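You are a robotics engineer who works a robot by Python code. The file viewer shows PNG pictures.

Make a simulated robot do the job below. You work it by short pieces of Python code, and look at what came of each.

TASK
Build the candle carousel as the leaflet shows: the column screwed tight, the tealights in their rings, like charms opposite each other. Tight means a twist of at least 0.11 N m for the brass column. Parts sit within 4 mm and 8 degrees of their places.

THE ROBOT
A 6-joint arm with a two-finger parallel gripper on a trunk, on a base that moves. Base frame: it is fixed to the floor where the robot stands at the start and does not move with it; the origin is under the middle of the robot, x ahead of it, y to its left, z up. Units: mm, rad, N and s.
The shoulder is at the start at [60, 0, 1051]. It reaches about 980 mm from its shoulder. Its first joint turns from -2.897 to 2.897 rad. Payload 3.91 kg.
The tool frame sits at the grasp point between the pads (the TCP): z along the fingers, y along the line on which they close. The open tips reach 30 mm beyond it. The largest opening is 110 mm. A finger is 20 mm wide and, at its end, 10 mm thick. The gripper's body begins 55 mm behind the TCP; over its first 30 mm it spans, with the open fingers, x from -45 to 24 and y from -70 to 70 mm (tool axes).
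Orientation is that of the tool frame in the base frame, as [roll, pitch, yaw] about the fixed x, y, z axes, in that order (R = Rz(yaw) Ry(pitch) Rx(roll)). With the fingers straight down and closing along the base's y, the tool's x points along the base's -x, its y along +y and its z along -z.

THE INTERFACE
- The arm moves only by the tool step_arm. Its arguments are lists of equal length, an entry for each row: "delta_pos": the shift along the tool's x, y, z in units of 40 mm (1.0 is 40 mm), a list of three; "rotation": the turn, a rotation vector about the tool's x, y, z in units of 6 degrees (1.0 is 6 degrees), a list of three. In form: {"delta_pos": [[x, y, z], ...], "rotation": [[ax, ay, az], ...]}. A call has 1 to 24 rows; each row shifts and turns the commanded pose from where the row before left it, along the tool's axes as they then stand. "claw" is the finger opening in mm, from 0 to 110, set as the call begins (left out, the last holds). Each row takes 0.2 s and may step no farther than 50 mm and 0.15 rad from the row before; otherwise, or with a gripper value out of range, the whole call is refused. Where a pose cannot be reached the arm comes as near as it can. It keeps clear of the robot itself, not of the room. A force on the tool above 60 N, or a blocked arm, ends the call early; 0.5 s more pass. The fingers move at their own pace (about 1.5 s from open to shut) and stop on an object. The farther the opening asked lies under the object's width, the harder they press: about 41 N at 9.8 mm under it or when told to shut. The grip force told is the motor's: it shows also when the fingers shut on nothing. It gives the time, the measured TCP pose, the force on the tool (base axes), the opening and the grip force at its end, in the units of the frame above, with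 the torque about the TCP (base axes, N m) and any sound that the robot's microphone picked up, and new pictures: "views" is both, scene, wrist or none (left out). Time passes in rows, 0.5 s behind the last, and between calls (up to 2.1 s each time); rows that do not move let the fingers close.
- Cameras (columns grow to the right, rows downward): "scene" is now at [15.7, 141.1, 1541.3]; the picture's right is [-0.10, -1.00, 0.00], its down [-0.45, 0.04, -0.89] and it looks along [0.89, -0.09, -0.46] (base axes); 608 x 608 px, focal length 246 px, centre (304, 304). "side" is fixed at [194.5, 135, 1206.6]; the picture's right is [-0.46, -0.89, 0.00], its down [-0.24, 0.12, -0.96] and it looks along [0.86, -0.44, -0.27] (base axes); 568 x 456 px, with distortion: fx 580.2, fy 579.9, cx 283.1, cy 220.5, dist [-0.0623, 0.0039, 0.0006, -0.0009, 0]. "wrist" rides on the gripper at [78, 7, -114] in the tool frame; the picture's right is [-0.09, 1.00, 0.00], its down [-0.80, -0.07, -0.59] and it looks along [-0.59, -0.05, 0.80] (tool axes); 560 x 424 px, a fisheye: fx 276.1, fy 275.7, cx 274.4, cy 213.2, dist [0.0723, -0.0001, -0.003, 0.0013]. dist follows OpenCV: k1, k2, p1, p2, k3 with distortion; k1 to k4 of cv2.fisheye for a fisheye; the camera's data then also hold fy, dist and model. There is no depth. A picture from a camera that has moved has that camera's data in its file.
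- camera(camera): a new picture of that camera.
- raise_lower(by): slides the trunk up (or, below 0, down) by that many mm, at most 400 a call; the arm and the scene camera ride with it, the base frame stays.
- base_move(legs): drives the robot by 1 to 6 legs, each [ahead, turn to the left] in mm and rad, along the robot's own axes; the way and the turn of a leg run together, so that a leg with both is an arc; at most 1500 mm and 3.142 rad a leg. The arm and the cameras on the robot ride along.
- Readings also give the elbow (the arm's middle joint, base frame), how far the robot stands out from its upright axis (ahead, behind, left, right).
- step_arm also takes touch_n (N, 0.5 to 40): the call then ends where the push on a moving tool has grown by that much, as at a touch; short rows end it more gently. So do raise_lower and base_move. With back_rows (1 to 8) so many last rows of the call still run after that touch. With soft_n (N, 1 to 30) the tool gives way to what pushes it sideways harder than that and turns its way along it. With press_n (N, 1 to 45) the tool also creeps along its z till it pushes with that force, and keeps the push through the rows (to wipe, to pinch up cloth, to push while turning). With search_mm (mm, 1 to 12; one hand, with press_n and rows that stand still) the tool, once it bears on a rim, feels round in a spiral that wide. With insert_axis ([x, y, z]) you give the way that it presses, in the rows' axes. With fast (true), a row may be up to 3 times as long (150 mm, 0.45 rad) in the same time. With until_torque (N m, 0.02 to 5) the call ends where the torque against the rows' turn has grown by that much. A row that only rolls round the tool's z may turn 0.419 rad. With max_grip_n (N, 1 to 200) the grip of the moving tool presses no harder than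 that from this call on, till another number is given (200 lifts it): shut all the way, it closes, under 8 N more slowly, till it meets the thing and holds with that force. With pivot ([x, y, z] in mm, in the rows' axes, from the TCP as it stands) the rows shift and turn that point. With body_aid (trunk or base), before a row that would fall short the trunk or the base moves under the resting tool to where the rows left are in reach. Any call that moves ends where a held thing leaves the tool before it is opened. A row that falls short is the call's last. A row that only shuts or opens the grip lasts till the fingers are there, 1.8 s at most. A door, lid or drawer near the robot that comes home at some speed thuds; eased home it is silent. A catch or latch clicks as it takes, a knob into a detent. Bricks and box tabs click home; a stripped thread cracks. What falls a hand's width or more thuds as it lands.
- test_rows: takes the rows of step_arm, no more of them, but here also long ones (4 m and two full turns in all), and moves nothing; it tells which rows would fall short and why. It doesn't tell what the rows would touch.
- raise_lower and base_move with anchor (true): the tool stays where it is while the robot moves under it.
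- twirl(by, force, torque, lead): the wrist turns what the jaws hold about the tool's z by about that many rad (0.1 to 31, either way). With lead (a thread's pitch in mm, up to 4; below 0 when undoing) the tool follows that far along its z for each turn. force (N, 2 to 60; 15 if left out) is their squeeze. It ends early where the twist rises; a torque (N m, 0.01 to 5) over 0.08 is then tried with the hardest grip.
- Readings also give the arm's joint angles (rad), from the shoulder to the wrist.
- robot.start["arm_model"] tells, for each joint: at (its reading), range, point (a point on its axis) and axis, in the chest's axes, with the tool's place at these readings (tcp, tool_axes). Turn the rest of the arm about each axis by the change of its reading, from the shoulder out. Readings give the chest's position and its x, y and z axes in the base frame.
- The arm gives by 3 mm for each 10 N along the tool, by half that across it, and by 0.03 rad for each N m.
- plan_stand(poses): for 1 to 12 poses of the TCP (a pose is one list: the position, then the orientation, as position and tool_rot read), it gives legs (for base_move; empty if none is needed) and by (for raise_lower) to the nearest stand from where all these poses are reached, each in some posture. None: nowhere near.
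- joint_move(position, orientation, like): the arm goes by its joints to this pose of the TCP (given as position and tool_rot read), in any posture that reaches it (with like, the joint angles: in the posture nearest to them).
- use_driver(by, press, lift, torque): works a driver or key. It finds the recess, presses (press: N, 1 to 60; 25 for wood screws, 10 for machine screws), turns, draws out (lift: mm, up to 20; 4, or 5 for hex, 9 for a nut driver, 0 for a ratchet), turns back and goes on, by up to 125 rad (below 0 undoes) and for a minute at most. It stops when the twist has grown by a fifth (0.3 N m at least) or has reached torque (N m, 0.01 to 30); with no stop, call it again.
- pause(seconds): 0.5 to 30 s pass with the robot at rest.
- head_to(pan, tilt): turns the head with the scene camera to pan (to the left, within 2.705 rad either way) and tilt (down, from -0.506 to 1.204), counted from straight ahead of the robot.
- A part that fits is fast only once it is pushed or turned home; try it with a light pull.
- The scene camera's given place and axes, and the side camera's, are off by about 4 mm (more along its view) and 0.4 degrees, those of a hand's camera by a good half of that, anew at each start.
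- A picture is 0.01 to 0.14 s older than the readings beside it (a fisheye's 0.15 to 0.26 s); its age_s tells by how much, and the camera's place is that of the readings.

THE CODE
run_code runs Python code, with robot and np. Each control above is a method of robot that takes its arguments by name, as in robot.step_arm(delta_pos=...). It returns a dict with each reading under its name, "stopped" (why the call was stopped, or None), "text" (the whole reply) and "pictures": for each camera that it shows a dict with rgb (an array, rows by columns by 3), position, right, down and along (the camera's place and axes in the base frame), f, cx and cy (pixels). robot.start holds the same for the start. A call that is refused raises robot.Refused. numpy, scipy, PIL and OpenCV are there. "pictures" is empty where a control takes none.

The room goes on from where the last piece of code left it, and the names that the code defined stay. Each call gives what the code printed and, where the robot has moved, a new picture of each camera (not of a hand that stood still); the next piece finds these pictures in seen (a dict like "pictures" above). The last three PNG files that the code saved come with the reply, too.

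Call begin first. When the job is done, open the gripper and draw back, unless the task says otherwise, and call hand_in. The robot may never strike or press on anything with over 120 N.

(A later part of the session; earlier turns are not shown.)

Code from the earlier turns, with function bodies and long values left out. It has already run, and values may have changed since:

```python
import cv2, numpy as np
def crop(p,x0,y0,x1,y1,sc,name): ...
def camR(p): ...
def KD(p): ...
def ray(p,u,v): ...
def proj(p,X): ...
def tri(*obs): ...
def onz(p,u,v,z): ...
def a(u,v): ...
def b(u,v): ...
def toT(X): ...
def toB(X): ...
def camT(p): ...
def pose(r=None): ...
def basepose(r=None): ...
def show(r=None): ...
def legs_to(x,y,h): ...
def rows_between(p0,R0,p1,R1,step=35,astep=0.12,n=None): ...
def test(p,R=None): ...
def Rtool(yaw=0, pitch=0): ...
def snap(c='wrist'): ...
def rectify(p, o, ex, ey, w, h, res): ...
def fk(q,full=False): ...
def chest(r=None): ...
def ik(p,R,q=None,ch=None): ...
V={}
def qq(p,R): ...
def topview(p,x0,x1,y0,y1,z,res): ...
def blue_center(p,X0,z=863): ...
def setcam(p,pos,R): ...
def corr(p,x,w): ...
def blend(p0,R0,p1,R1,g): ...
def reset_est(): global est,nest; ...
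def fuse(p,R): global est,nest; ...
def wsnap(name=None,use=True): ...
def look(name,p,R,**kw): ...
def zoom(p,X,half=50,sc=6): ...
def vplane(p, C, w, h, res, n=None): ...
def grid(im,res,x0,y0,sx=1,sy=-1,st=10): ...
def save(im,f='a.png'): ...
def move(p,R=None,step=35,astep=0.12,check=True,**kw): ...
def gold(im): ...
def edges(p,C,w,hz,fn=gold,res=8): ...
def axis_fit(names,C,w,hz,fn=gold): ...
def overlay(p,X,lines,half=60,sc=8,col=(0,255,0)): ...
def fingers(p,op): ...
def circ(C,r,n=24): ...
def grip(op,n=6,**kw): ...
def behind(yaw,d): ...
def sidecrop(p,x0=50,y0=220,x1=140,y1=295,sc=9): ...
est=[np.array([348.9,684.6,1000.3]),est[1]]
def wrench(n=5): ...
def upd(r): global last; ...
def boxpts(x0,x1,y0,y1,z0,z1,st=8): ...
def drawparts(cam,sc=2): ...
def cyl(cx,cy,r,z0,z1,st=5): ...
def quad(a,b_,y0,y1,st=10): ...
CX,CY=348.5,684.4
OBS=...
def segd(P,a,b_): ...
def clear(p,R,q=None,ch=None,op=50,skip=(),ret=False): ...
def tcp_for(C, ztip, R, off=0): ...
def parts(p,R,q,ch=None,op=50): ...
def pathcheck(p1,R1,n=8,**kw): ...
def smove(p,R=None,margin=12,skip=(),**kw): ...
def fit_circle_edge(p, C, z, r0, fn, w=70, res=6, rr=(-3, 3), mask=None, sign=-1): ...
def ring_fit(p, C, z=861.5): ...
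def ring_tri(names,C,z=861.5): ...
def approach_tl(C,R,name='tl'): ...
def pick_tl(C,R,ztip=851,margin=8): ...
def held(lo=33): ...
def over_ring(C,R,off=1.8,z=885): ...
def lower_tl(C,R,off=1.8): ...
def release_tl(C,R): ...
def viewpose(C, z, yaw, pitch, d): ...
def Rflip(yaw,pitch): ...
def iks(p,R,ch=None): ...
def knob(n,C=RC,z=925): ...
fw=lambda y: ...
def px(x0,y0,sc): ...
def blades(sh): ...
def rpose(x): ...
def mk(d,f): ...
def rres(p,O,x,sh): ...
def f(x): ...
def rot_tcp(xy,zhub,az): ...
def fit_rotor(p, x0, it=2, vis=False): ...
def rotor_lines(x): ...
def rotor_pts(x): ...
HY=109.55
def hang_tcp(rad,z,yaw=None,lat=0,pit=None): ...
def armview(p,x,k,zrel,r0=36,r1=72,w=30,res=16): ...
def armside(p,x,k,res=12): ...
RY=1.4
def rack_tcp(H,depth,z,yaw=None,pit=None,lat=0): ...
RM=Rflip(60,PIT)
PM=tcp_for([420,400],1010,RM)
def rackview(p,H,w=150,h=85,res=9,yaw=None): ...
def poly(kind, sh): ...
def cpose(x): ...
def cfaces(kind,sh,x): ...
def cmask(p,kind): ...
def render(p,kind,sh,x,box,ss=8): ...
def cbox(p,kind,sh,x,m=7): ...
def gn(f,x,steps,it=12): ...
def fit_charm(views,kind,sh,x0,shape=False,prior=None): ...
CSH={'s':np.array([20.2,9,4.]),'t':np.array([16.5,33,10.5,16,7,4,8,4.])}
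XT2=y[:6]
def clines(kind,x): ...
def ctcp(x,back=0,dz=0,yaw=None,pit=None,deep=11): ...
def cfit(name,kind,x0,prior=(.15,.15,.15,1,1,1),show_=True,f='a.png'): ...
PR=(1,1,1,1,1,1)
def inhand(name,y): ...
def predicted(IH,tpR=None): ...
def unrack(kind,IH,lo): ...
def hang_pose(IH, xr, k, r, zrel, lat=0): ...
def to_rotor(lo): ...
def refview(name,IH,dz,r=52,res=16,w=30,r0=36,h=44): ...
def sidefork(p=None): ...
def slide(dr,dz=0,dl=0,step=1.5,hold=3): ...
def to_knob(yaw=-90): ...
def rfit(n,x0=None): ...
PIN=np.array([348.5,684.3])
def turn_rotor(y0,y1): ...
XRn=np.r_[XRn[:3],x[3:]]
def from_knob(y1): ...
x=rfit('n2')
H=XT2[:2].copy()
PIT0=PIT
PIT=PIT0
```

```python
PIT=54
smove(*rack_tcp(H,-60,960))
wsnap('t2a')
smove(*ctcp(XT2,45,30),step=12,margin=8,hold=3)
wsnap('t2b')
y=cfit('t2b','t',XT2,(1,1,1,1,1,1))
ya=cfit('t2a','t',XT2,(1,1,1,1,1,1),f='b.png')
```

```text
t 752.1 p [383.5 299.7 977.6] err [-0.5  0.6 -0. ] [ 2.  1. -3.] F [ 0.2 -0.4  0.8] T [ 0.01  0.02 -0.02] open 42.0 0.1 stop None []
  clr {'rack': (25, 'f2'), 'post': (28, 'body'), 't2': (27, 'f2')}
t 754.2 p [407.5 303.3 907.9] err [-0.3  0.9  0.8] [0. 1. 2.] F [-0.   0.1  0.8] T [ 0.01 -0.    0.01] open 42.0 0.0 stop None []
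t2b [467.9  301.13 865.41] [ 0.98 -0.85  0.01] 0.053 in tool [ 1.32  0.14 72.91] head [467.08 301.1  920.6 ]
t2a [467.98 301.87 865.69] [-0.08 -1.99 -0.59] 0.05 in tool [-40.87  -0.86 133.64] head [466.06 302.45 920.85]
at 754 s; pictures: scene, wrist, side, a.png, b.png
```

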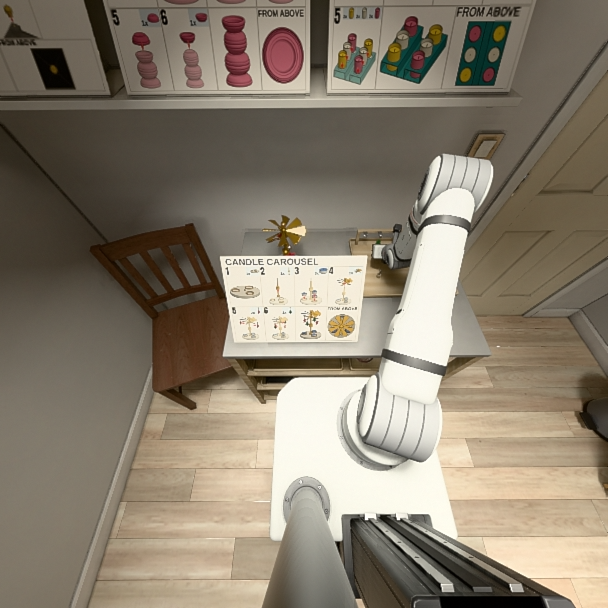

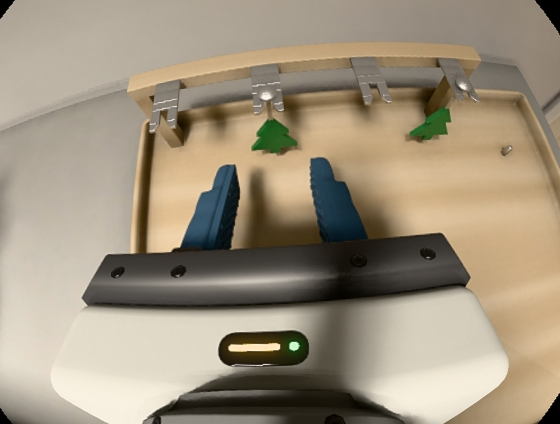

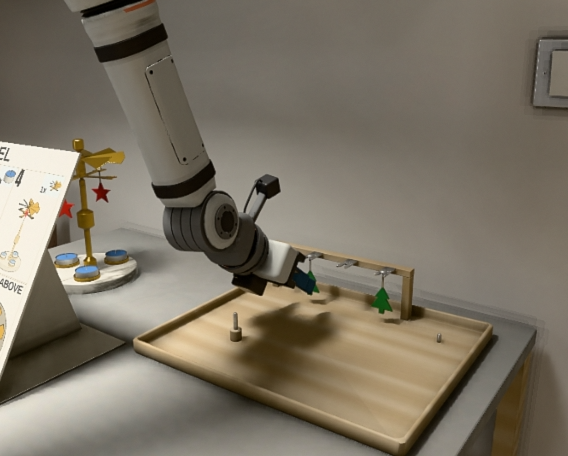

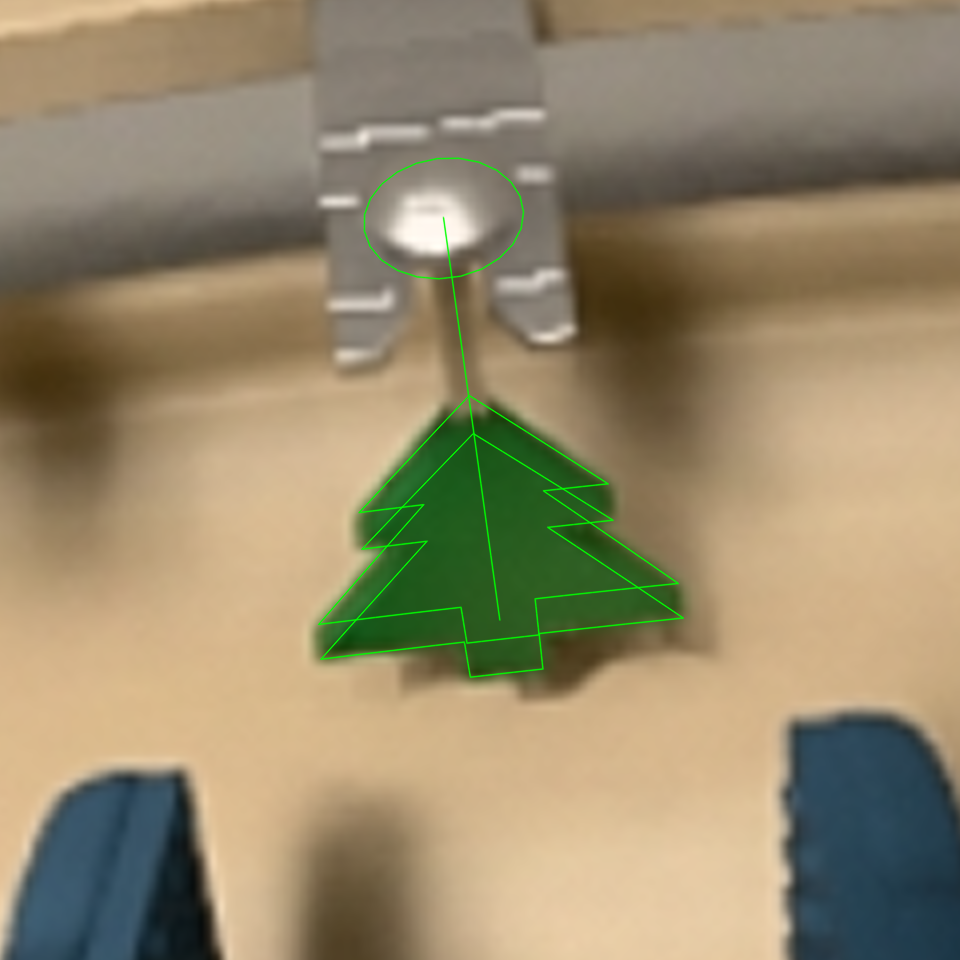

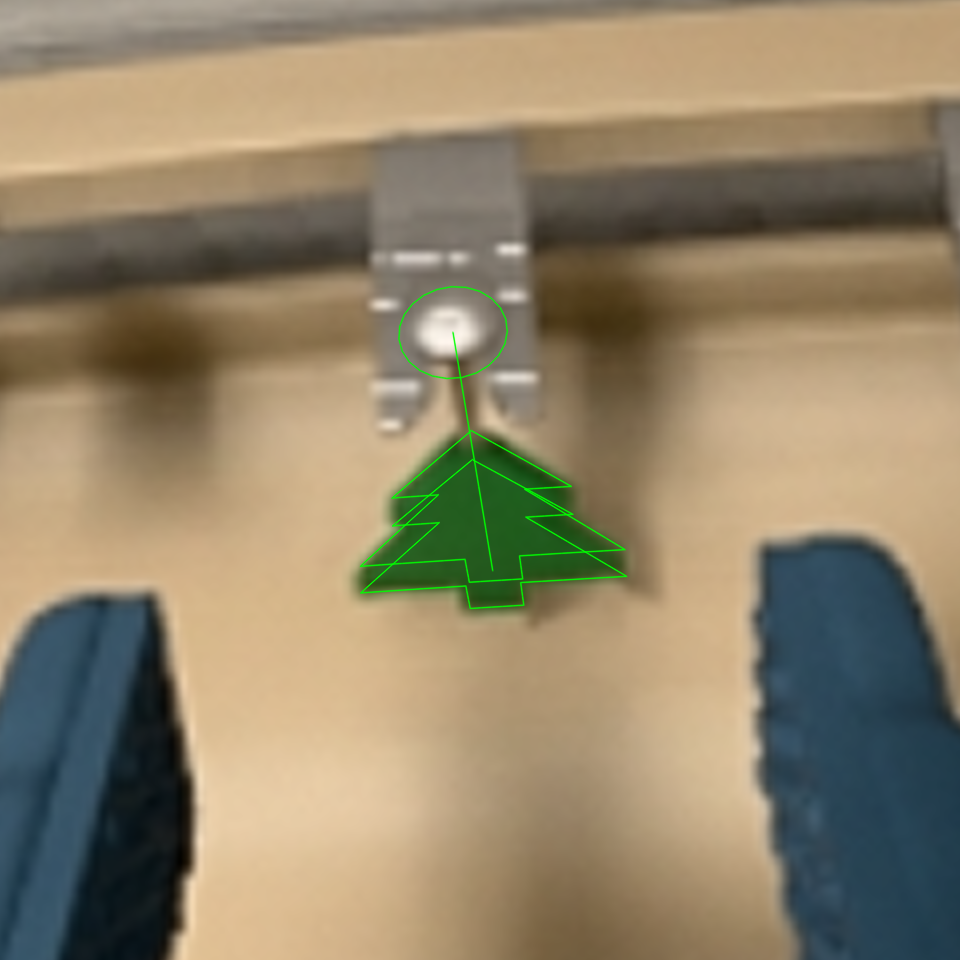

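```python
XT=np.r_[467.6,301.15,865.7,np.radians(1.0),0,0]
smove(*ctcp(XT,22,2),step=8,margin=6,hold=3,touch_n=3)
wsnap('t2c'); y=cfit('t2c','t',XT,(1,1,1,1,1,1))
y2,e=fit_charm([V['t2a'],V['t2b'],V['t2c']],'t',CSH['t'],XT,prior=(.1,.1,.1,.5,.5,.5)); print(y2[:3],np.degrees(y2[3:6]),e)
```

```text
clr {'rack': (29, 'f1'), 'post': (18, 'body'), 't2': (6, 'f2'), 'table': (32, 'body')}
t 756.4 p [428.3 301.2 878.8] err [-1.9  0.7 -0.1] [-0.  2. -2.] F [0.1 0.8 0. ] T [-0.04 -0.    0.01] open 42.0 0.0 stop None []
t2c [467.9  301.23 865.86] [ 1.06 -0.73  0.05] 0.053 in tool [11.96  0.03 38.67] head [467.2  301.18 921.05]
[468.05 301.31 865.44] [ 0.95 -0.81  0.  ] 0.063
at 756 s; pictures: scene, wrist, side, a.png
```

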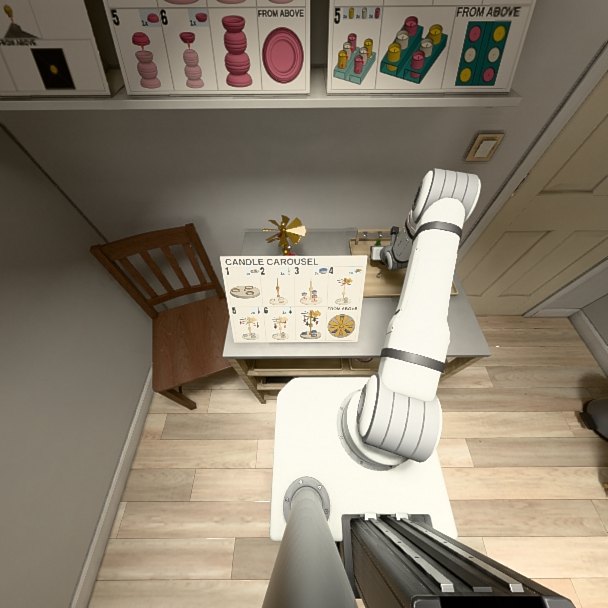

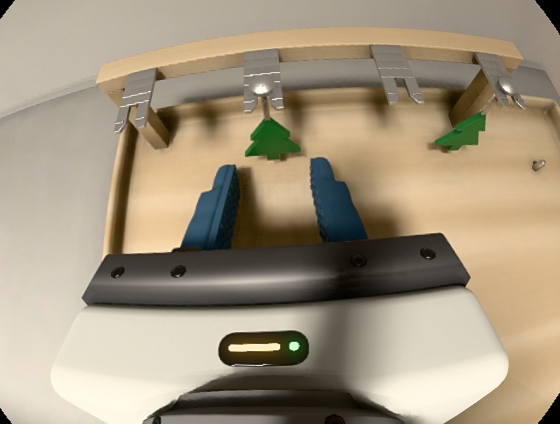

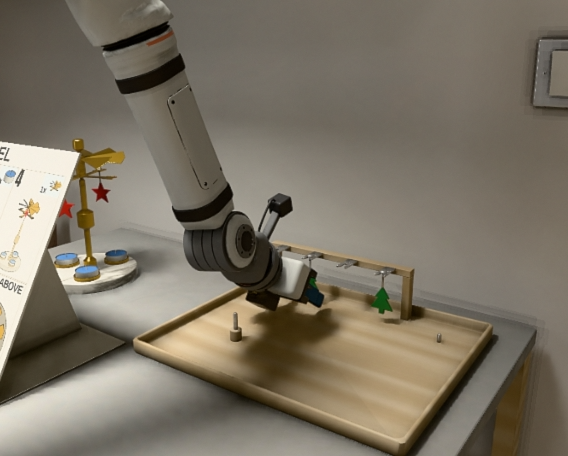

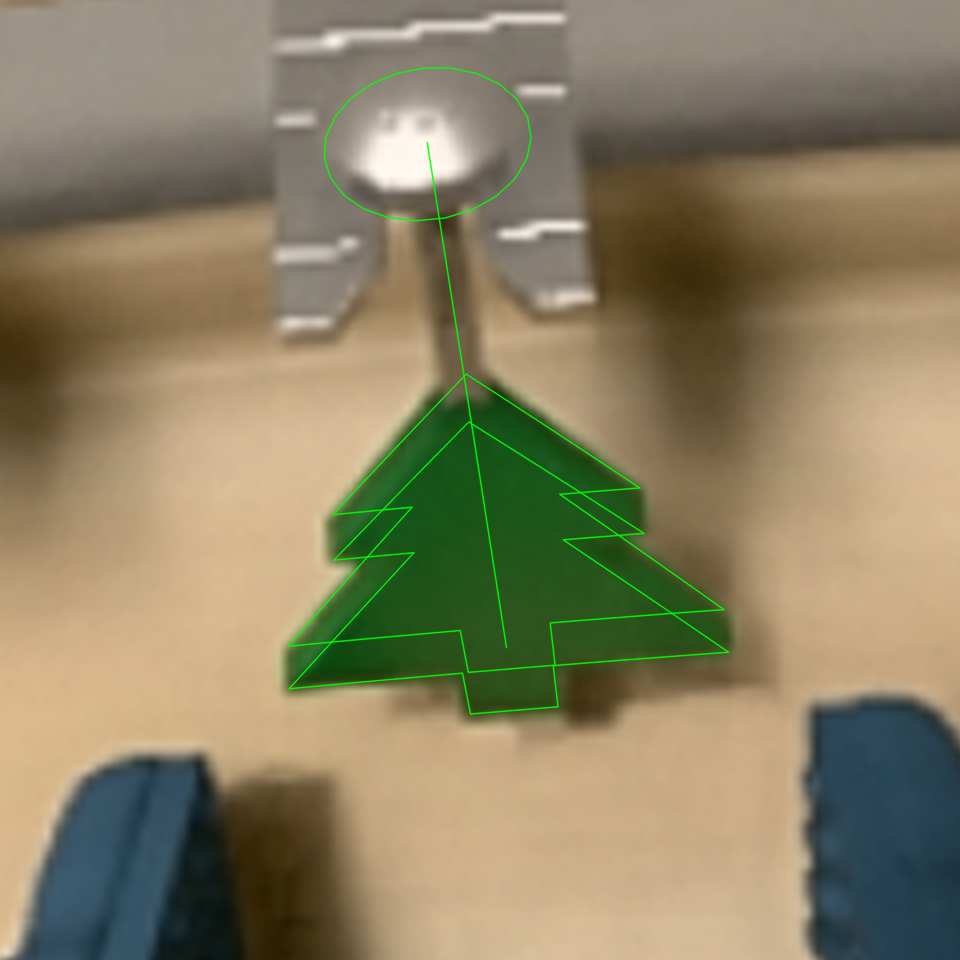

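```python
XT=np.r_[467.6,301.2,865.7,np.radians(1.1),0,0]
move(*ctcp(XT),step=5,touch_n=2,hold=3)
wsnap('t2d'); y=cfit('t2d','t',XT,(1,1,1,1,1,1))
```

```text
t 758.2 p [453.8 301.1 875.1] err [ 1.6  0.2 -1.8] [-0.  2. -4.] F [-0.2  0.7 -0.2] T [-0.   -0.02 -0.02] open 42.0 0.1 stop None []
t2d [467.29 301.46 866.79] [ 2.21 -1.15  0.51] 0.113 in tool [ 1.08 -0.31 17.03] head [466.2  300.92 921.98]
at 758 s; pictures: scene, wrist, side, a.png
```

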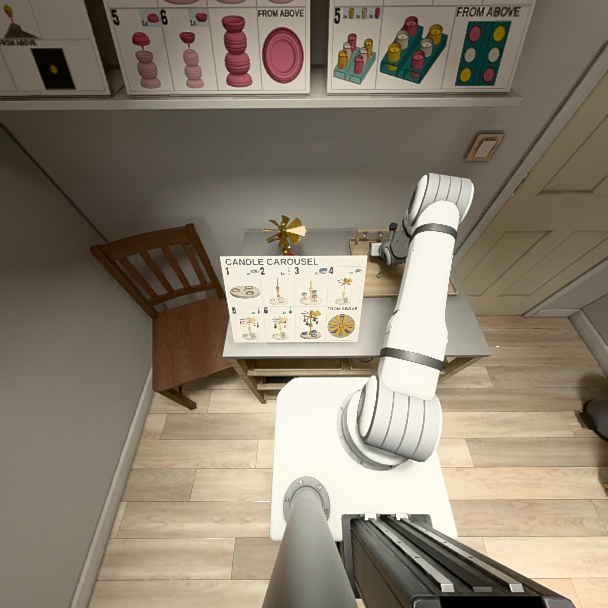

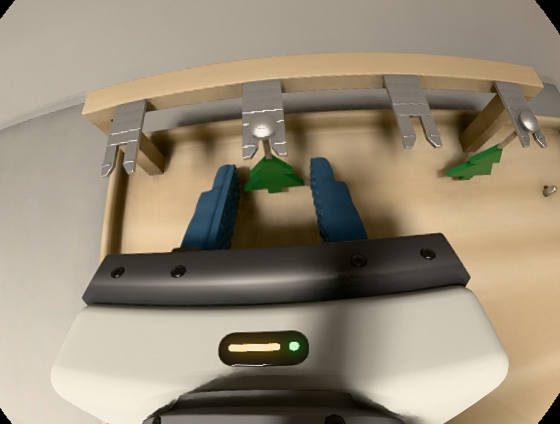

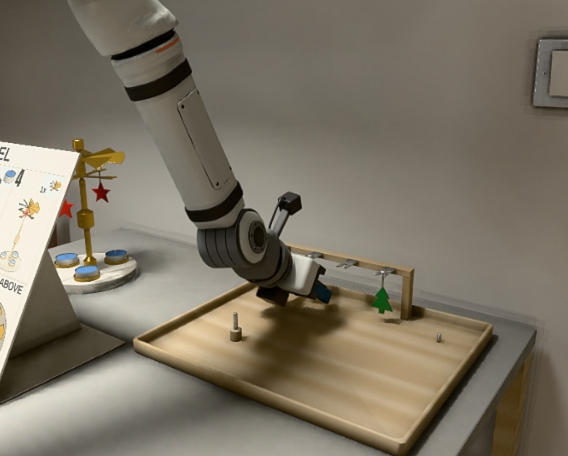

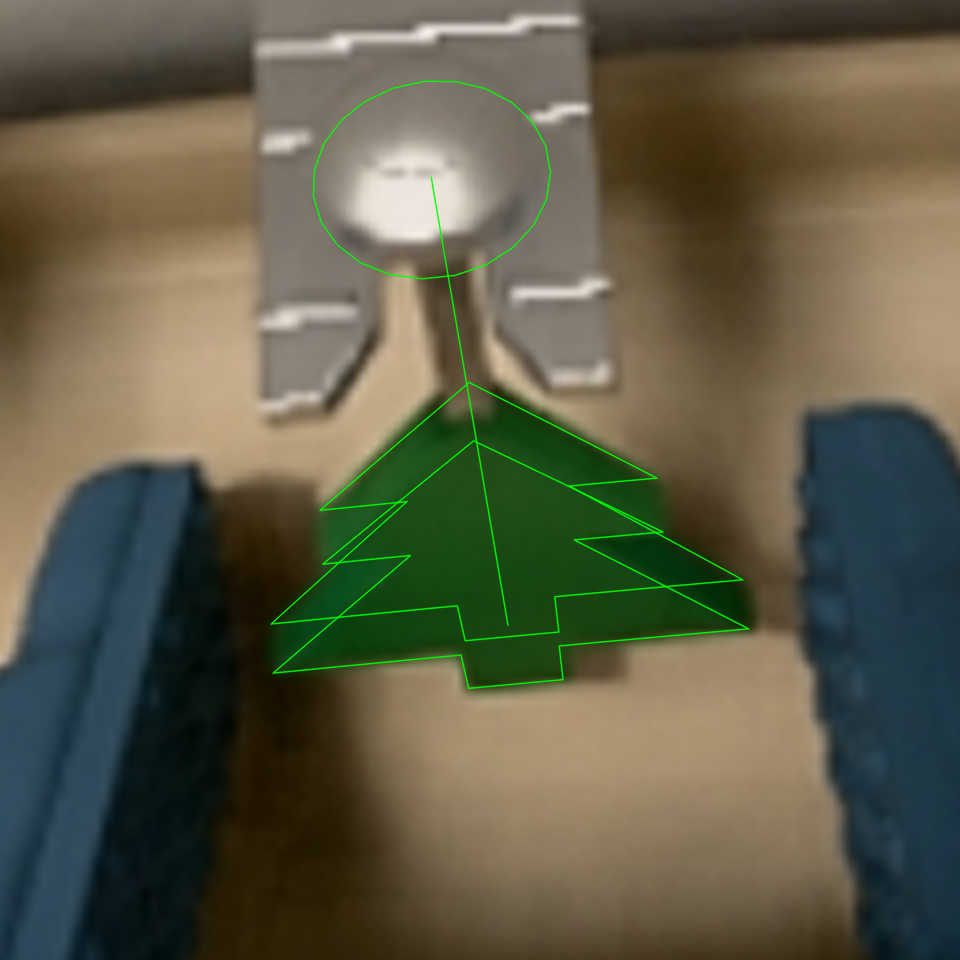

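```python
grip(37,3,max_grip_n=4); grip(29.5,8,max_grip_n=4)
wsnap('t2e'); y=cfit('t2e','t',XT,(1,1,1,1,1,1))
grip(29.5,3,max_grip_n=4)
```

```text
grip 35.9 0.0 F [ 0.6 -0.3  0.4] T [-0.04 -0.04 -0.05] None [454.3 301.1 875.6]
grip 33.4 4.8 F [-0.6  0.2  0.7] T [ 0.    0.02 -0.03] None [453.3 301.  875.2]
t2e [466.64 301.71 868.57] [ 3.06 -1.53  1.09] 0.336 in tool [ 2.2  -0.69 15.94] head [465.22 300.58 923.74]
grip 33.4 5.3 F [-0.4 -0.9 -0.4] T [-0.02  0.03  0.02] None [453.4 301.1 875.2]
at 762 s; pictures: scene, wrist, side, a.png
```

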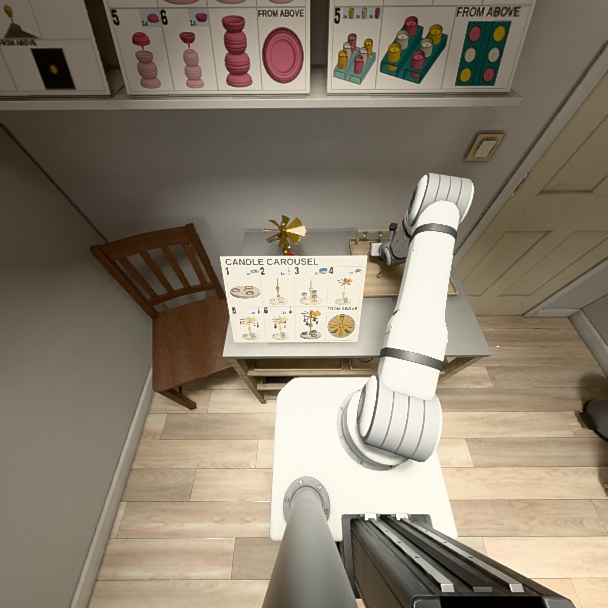

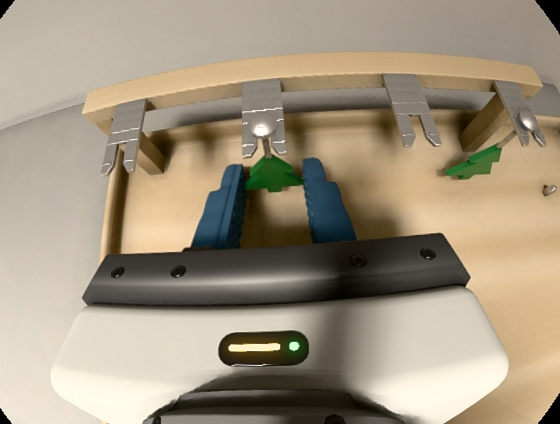

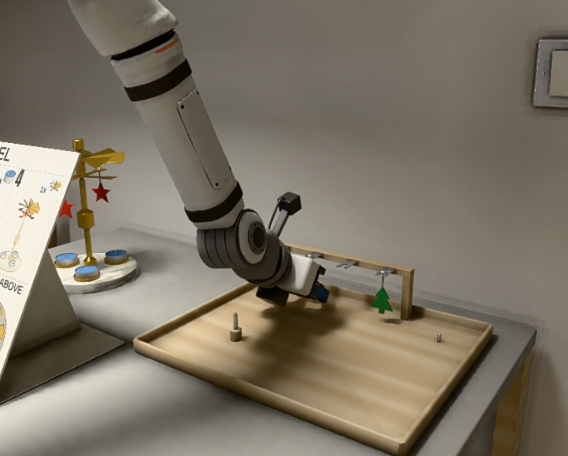

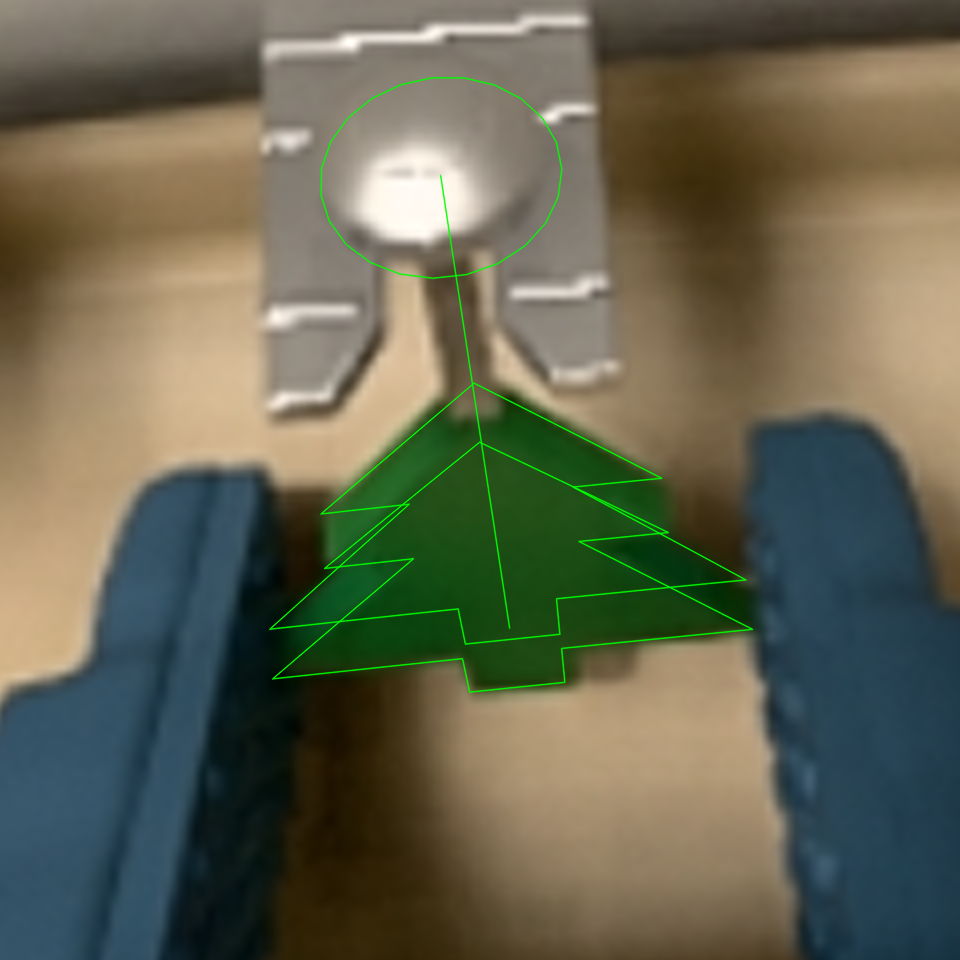

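```python
wsnap('t2f')
XT=np.r_[467.4,301.2,865.7,np.radians(1.1),0,0]
IHt=inhand('t2f',XT); print(IHt)
ref_t=refview('t2f',IHt,55.2); save(ref_t,'c.png')
del OBS['t2']
yu=unrack('t',IHt,31)
print(inhand('u2',yu))
```

```text
(array([ 0.34, -0.19, 18.29]), array([[ 0.59, -0.  ,  0.81],
       [-0.  , -1.  , -0.  ],
       [ 0.81, -0.  , -0.59]]))
t 763.6 p [451.9 302.  881.7] err [-0.4  1.3  0.3] [ 0.  2. -1.] F [ 0.1 -0.6  0.2] T [0. 0. 0.] open 33.4 4.9 stop None []
u1 [466.84 301.81 873.34] [ 2.72 -2.03 -0.21] 0.342 in tool [ 2.   -0.51 16.1 ] head [464.88 301.91 928.5 ]
t 765.7 p [438.9 302.  881.2] err [ 0.6  1.6 -0.2] [ 0. -1. -2.] F [-0.1  0.3  0.4] T [-0.01  0.    0.01] open 33.4 5.2 stop None []
t 767.3 p [419.2 299.6 887.2] err [ 1.9 -0.3 -1.2] [ 1.  1. -1.] F [ 0.2  0.4 -0.8] T [-0.02  0.02  0.  ] open 33.4 5.2 stop None []
u2 [432.39 300.18 880.06] [ 2.89 -1.28  0.53] 0.322 in tool [ 1.84 -0.45 16.35] head [431.18 299.61 935.25]
(array([ 1.84, -0.45, 16.35]), array([[ 0.61, -0.01,  0.8 ],
       [-0.03, -1.  ,  0.01],
       [ 0.8 , -0.03, -0.61]]))
at 767 s; pictures: scene, wrist, side, c.png, a.png, b.png
```

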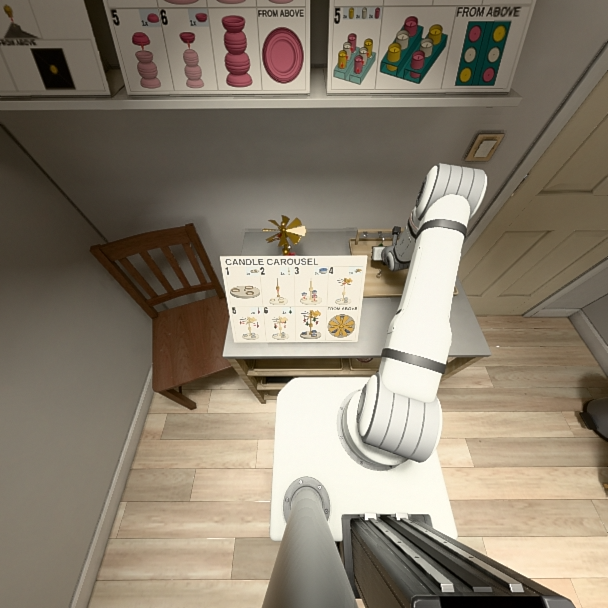

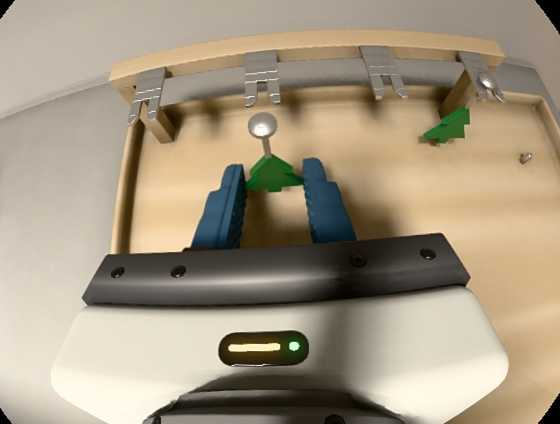

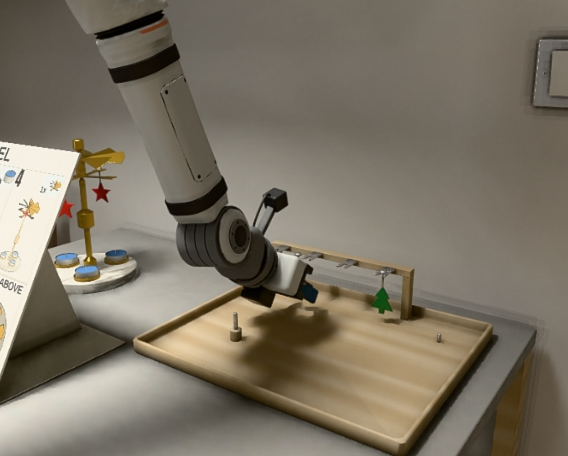

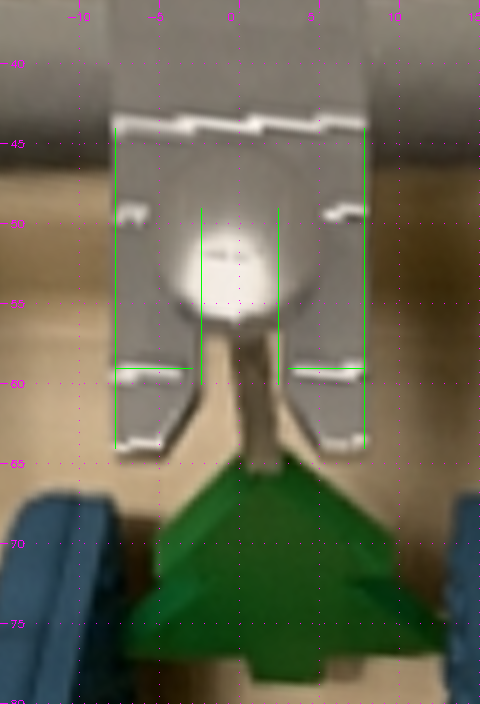

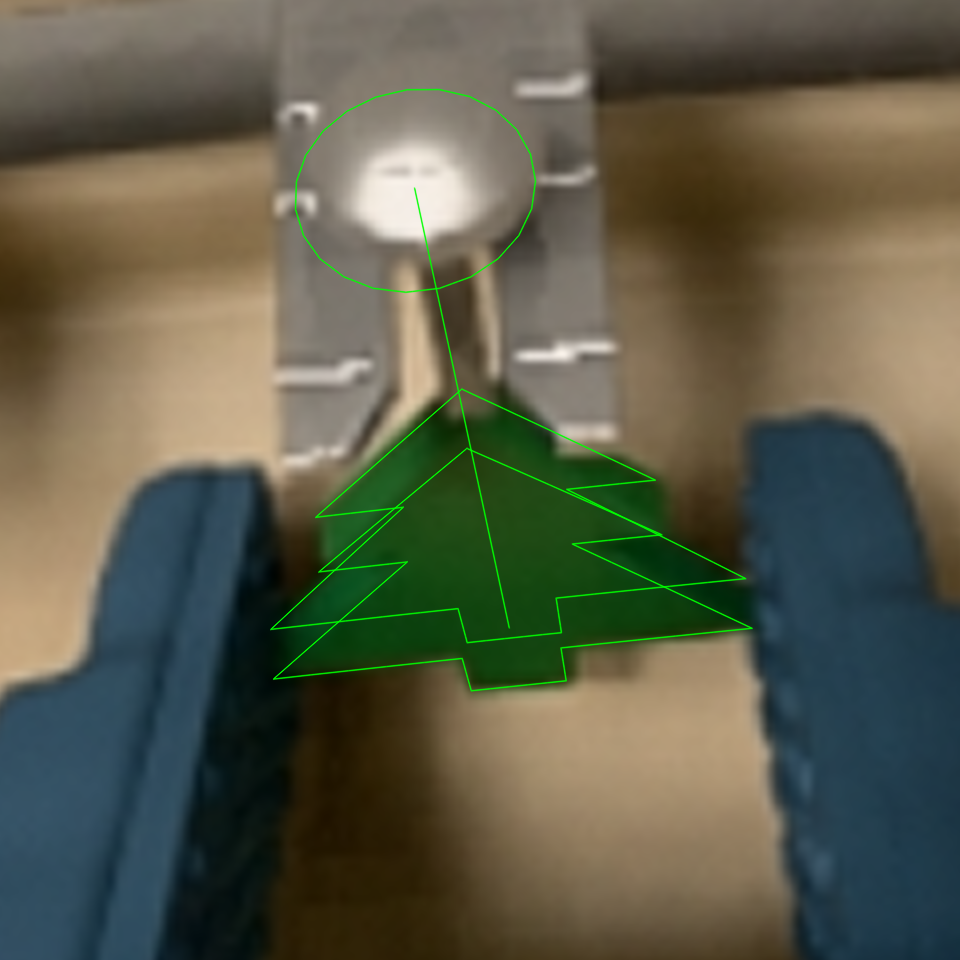

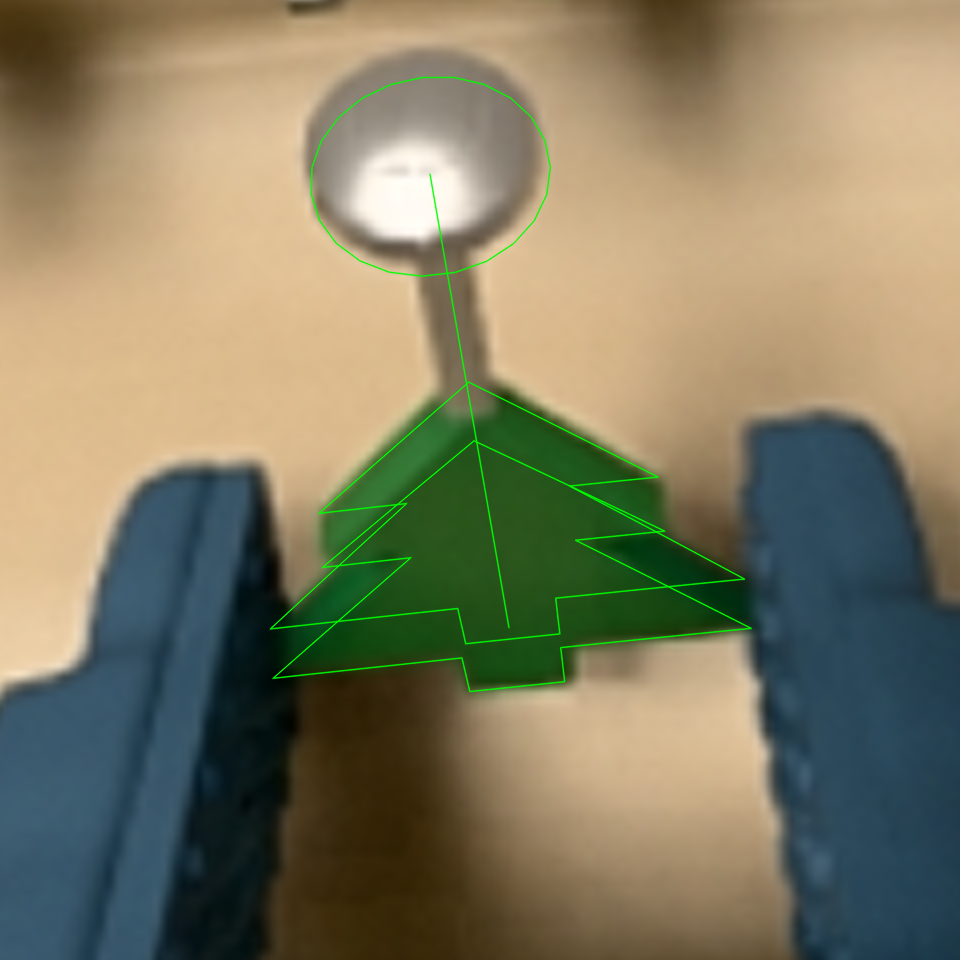

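```python
def to_rotor_t(lo):
    p,R=est; smove(p+np.r_[-fw(RY)*10,70],R,step=20,margin=8); held(lo)
    smove(PM,RM,step=25,astep=0.1); held(lo)
    smove(*hang_tcp(135,975),step=25,astep=0.1,hold=3); held(lo)
to_rotor_t(31)
wsnap('h0'); print(HY); x=rfit('h0')
cfit('h0','t',predicted(IHt,V['h0']['tp']),PR)
```

```text
clr {'rack': (14, 'f2'), 'post': (24, 'body')}
t 768.7 p [408.2 300.  958.3] err [ 0.5  0.6 -0. ] [ 0. -0. -3.] F [ 0.4 -0.9  1.2] T [-0.03 -0.03  0.  ] open 33.4 5.7 stop None []
  clr {'rack': (29, 'f1')}
t 771.3 p [ 407.3  378.3 1023.7] err [ 0.6  1.2 -0.4] [-3. -2.  1.] F [ 0.1  0.2 -0.3] T [0.03 0.03 0.02] open 33.4 5.5 stop None []
t 773.8 p [401.6 534.4 992.7] err [-0.2  0.1  0.1] [-2. -3.  1.] F [ 0.6 -0.1  0. ] T [-0.01 -0.    0.  ] open 33.4 5.3 stop None []
109.55
h0 [ 348.4  683.7 1051.2] [ -5.87   1.6  199.71] 0 0.0 knob [ 349.07  686.15 1075.06]
h0 [395.7  549.19 983.86] [109.88  -2.6    0.14] 0.343 in tool [ 2.04 -0.54 17.89] head [ 396.68  546.88 1039.  ]
at 774 s; pictures: scene, wrist, side, a.png
```

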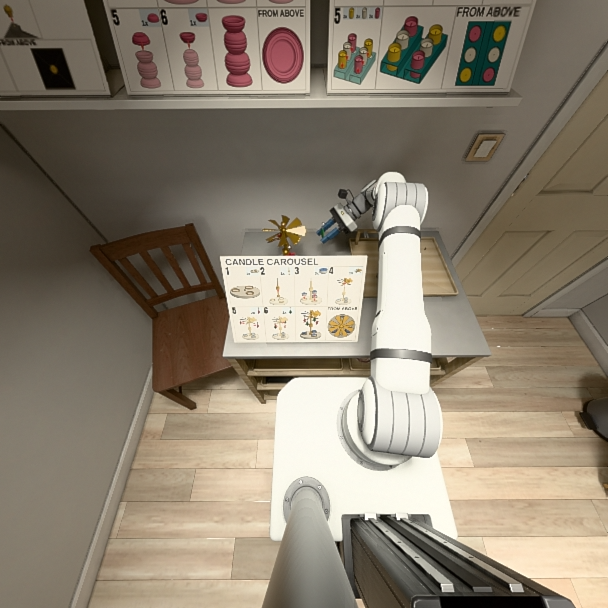

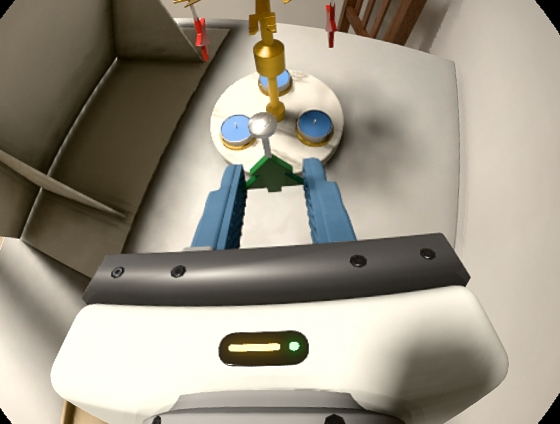

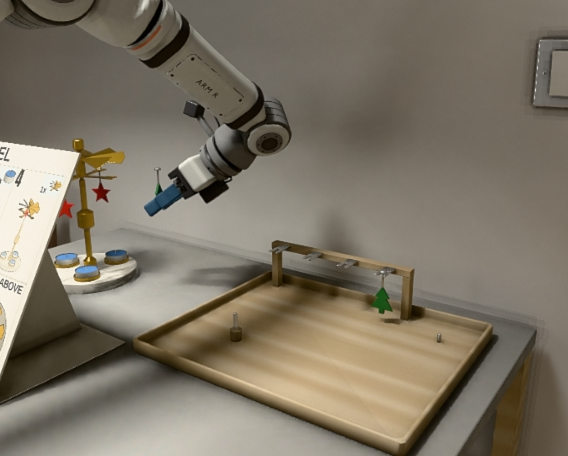

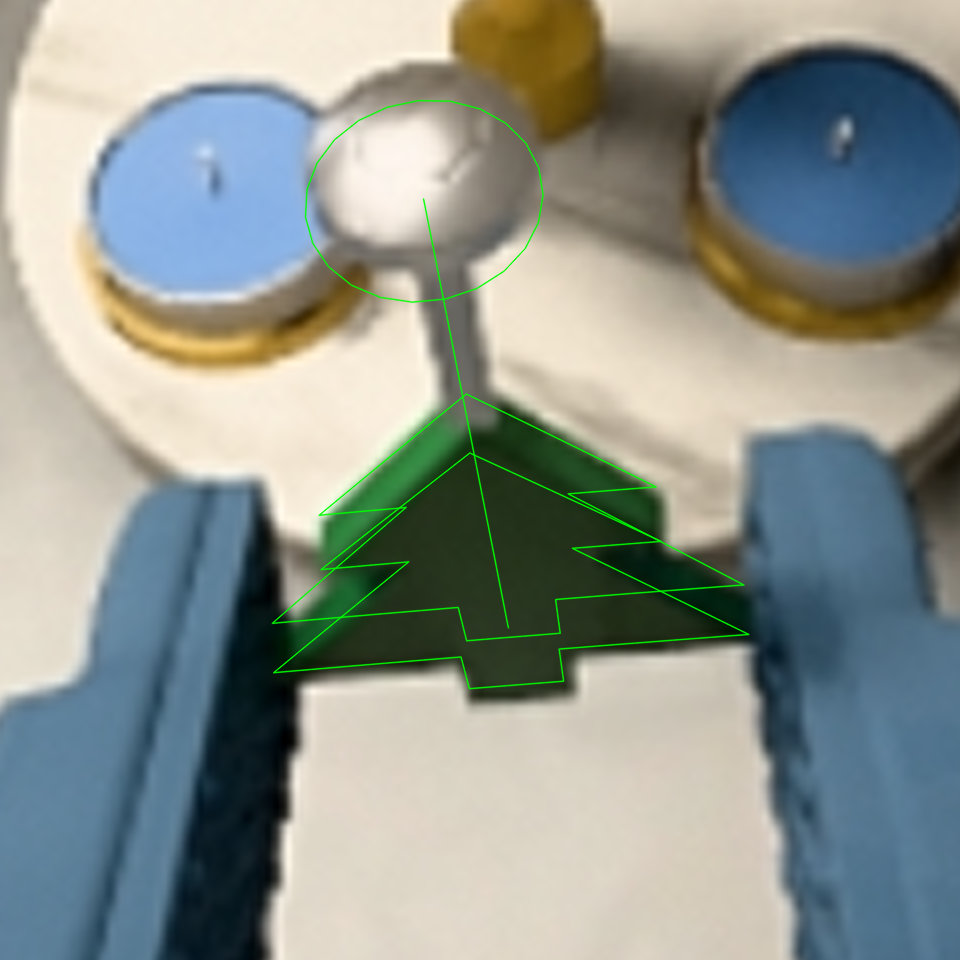

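```python
smove(*hang_pose(IHt,XRn,1,82,-55.2+5),step=10,margin=8,hold=3); held(31)
wsnap('h1'); x=rfit('h1')
save(refview('h1',IHt,50.2,82,h=56),'a.png'); save(sidefork(),'b.png')
```

```text
clr {'hung': (13, 'f1')}
t 775.9 p [380.9 592.4 981.5] err [-0.7 -0.3 -1.1] [-3. -2.  4.] F [ 1.4 -0.1  0.5] T [ 0.01  0.   -0.02] open 33.4 5.7 stop None []
h1 [ 347.94  684.55 1052.8 ] [  2.01   0.75 199.1 ] 35 0.28 knob [ 348.25  683.71 1076.78]
at 776 s; pictures: scene, wrist, side, a.png, b.png
```

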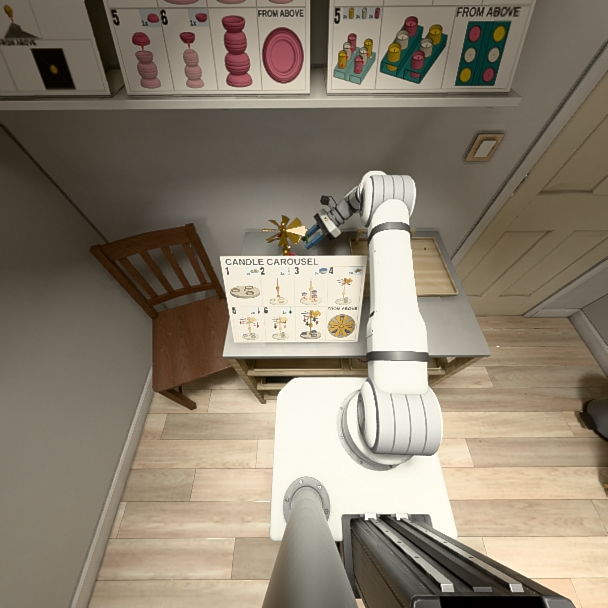

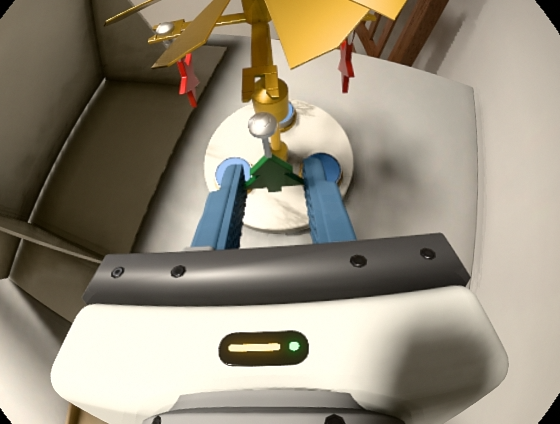

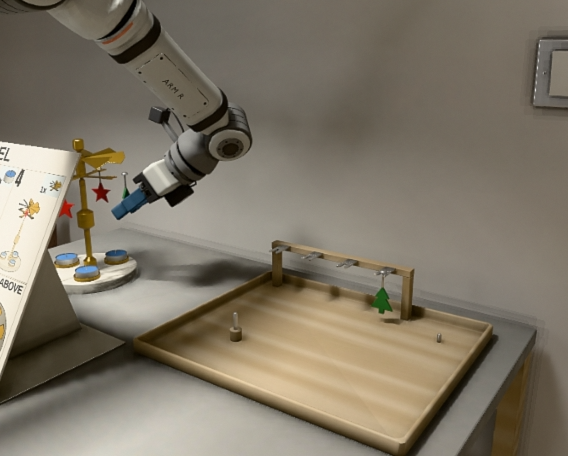

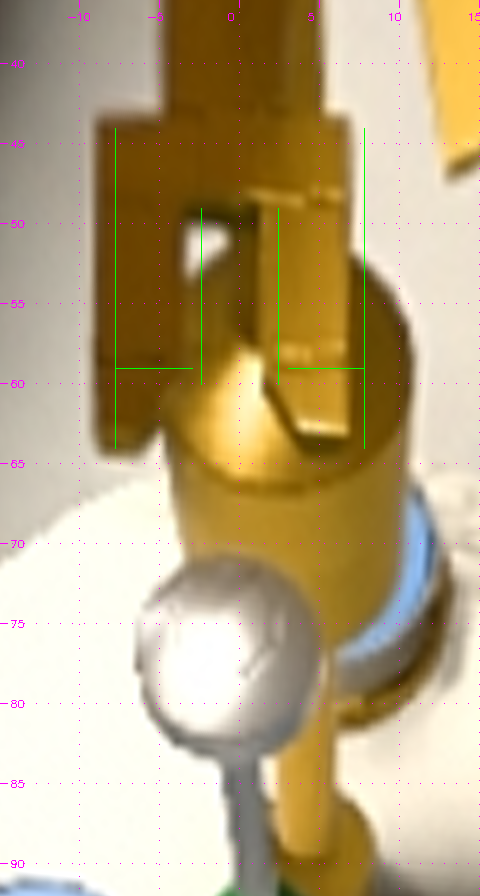

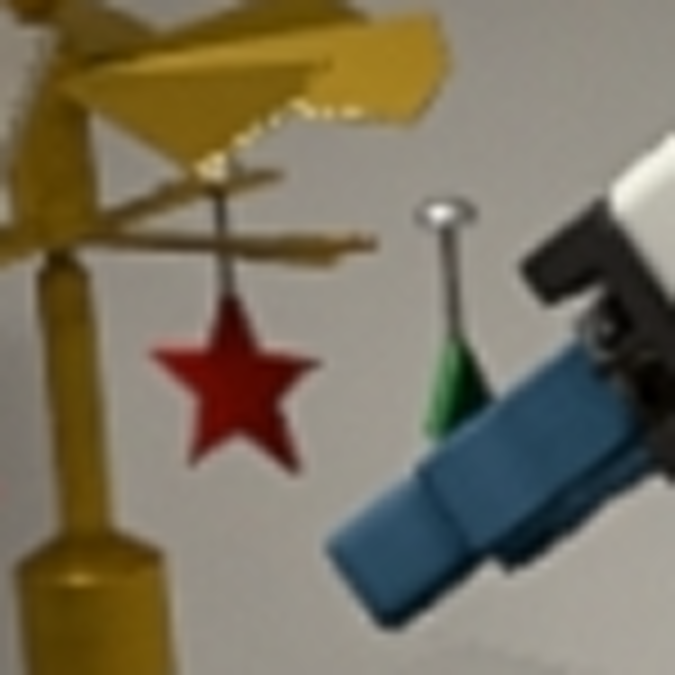

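```python
slide(-13,0,-1.2,step=3); held(31)
wsnap('h2')
save(refview('h2',IHt,50.2,69),'a.png'); save(sidefork(),'b.png')
```

```text
t 777.6 p [376.4 606.4 982.7] err [0.  1.9 0.4] [-3. -2.  3.] F [-0.4  0.3 -0.2] T [ 0.    0.02 -0.01] open 33.4 5.9 stop None []
at 778 s; pictures: scene, wrist, side, a.png, b.png
```

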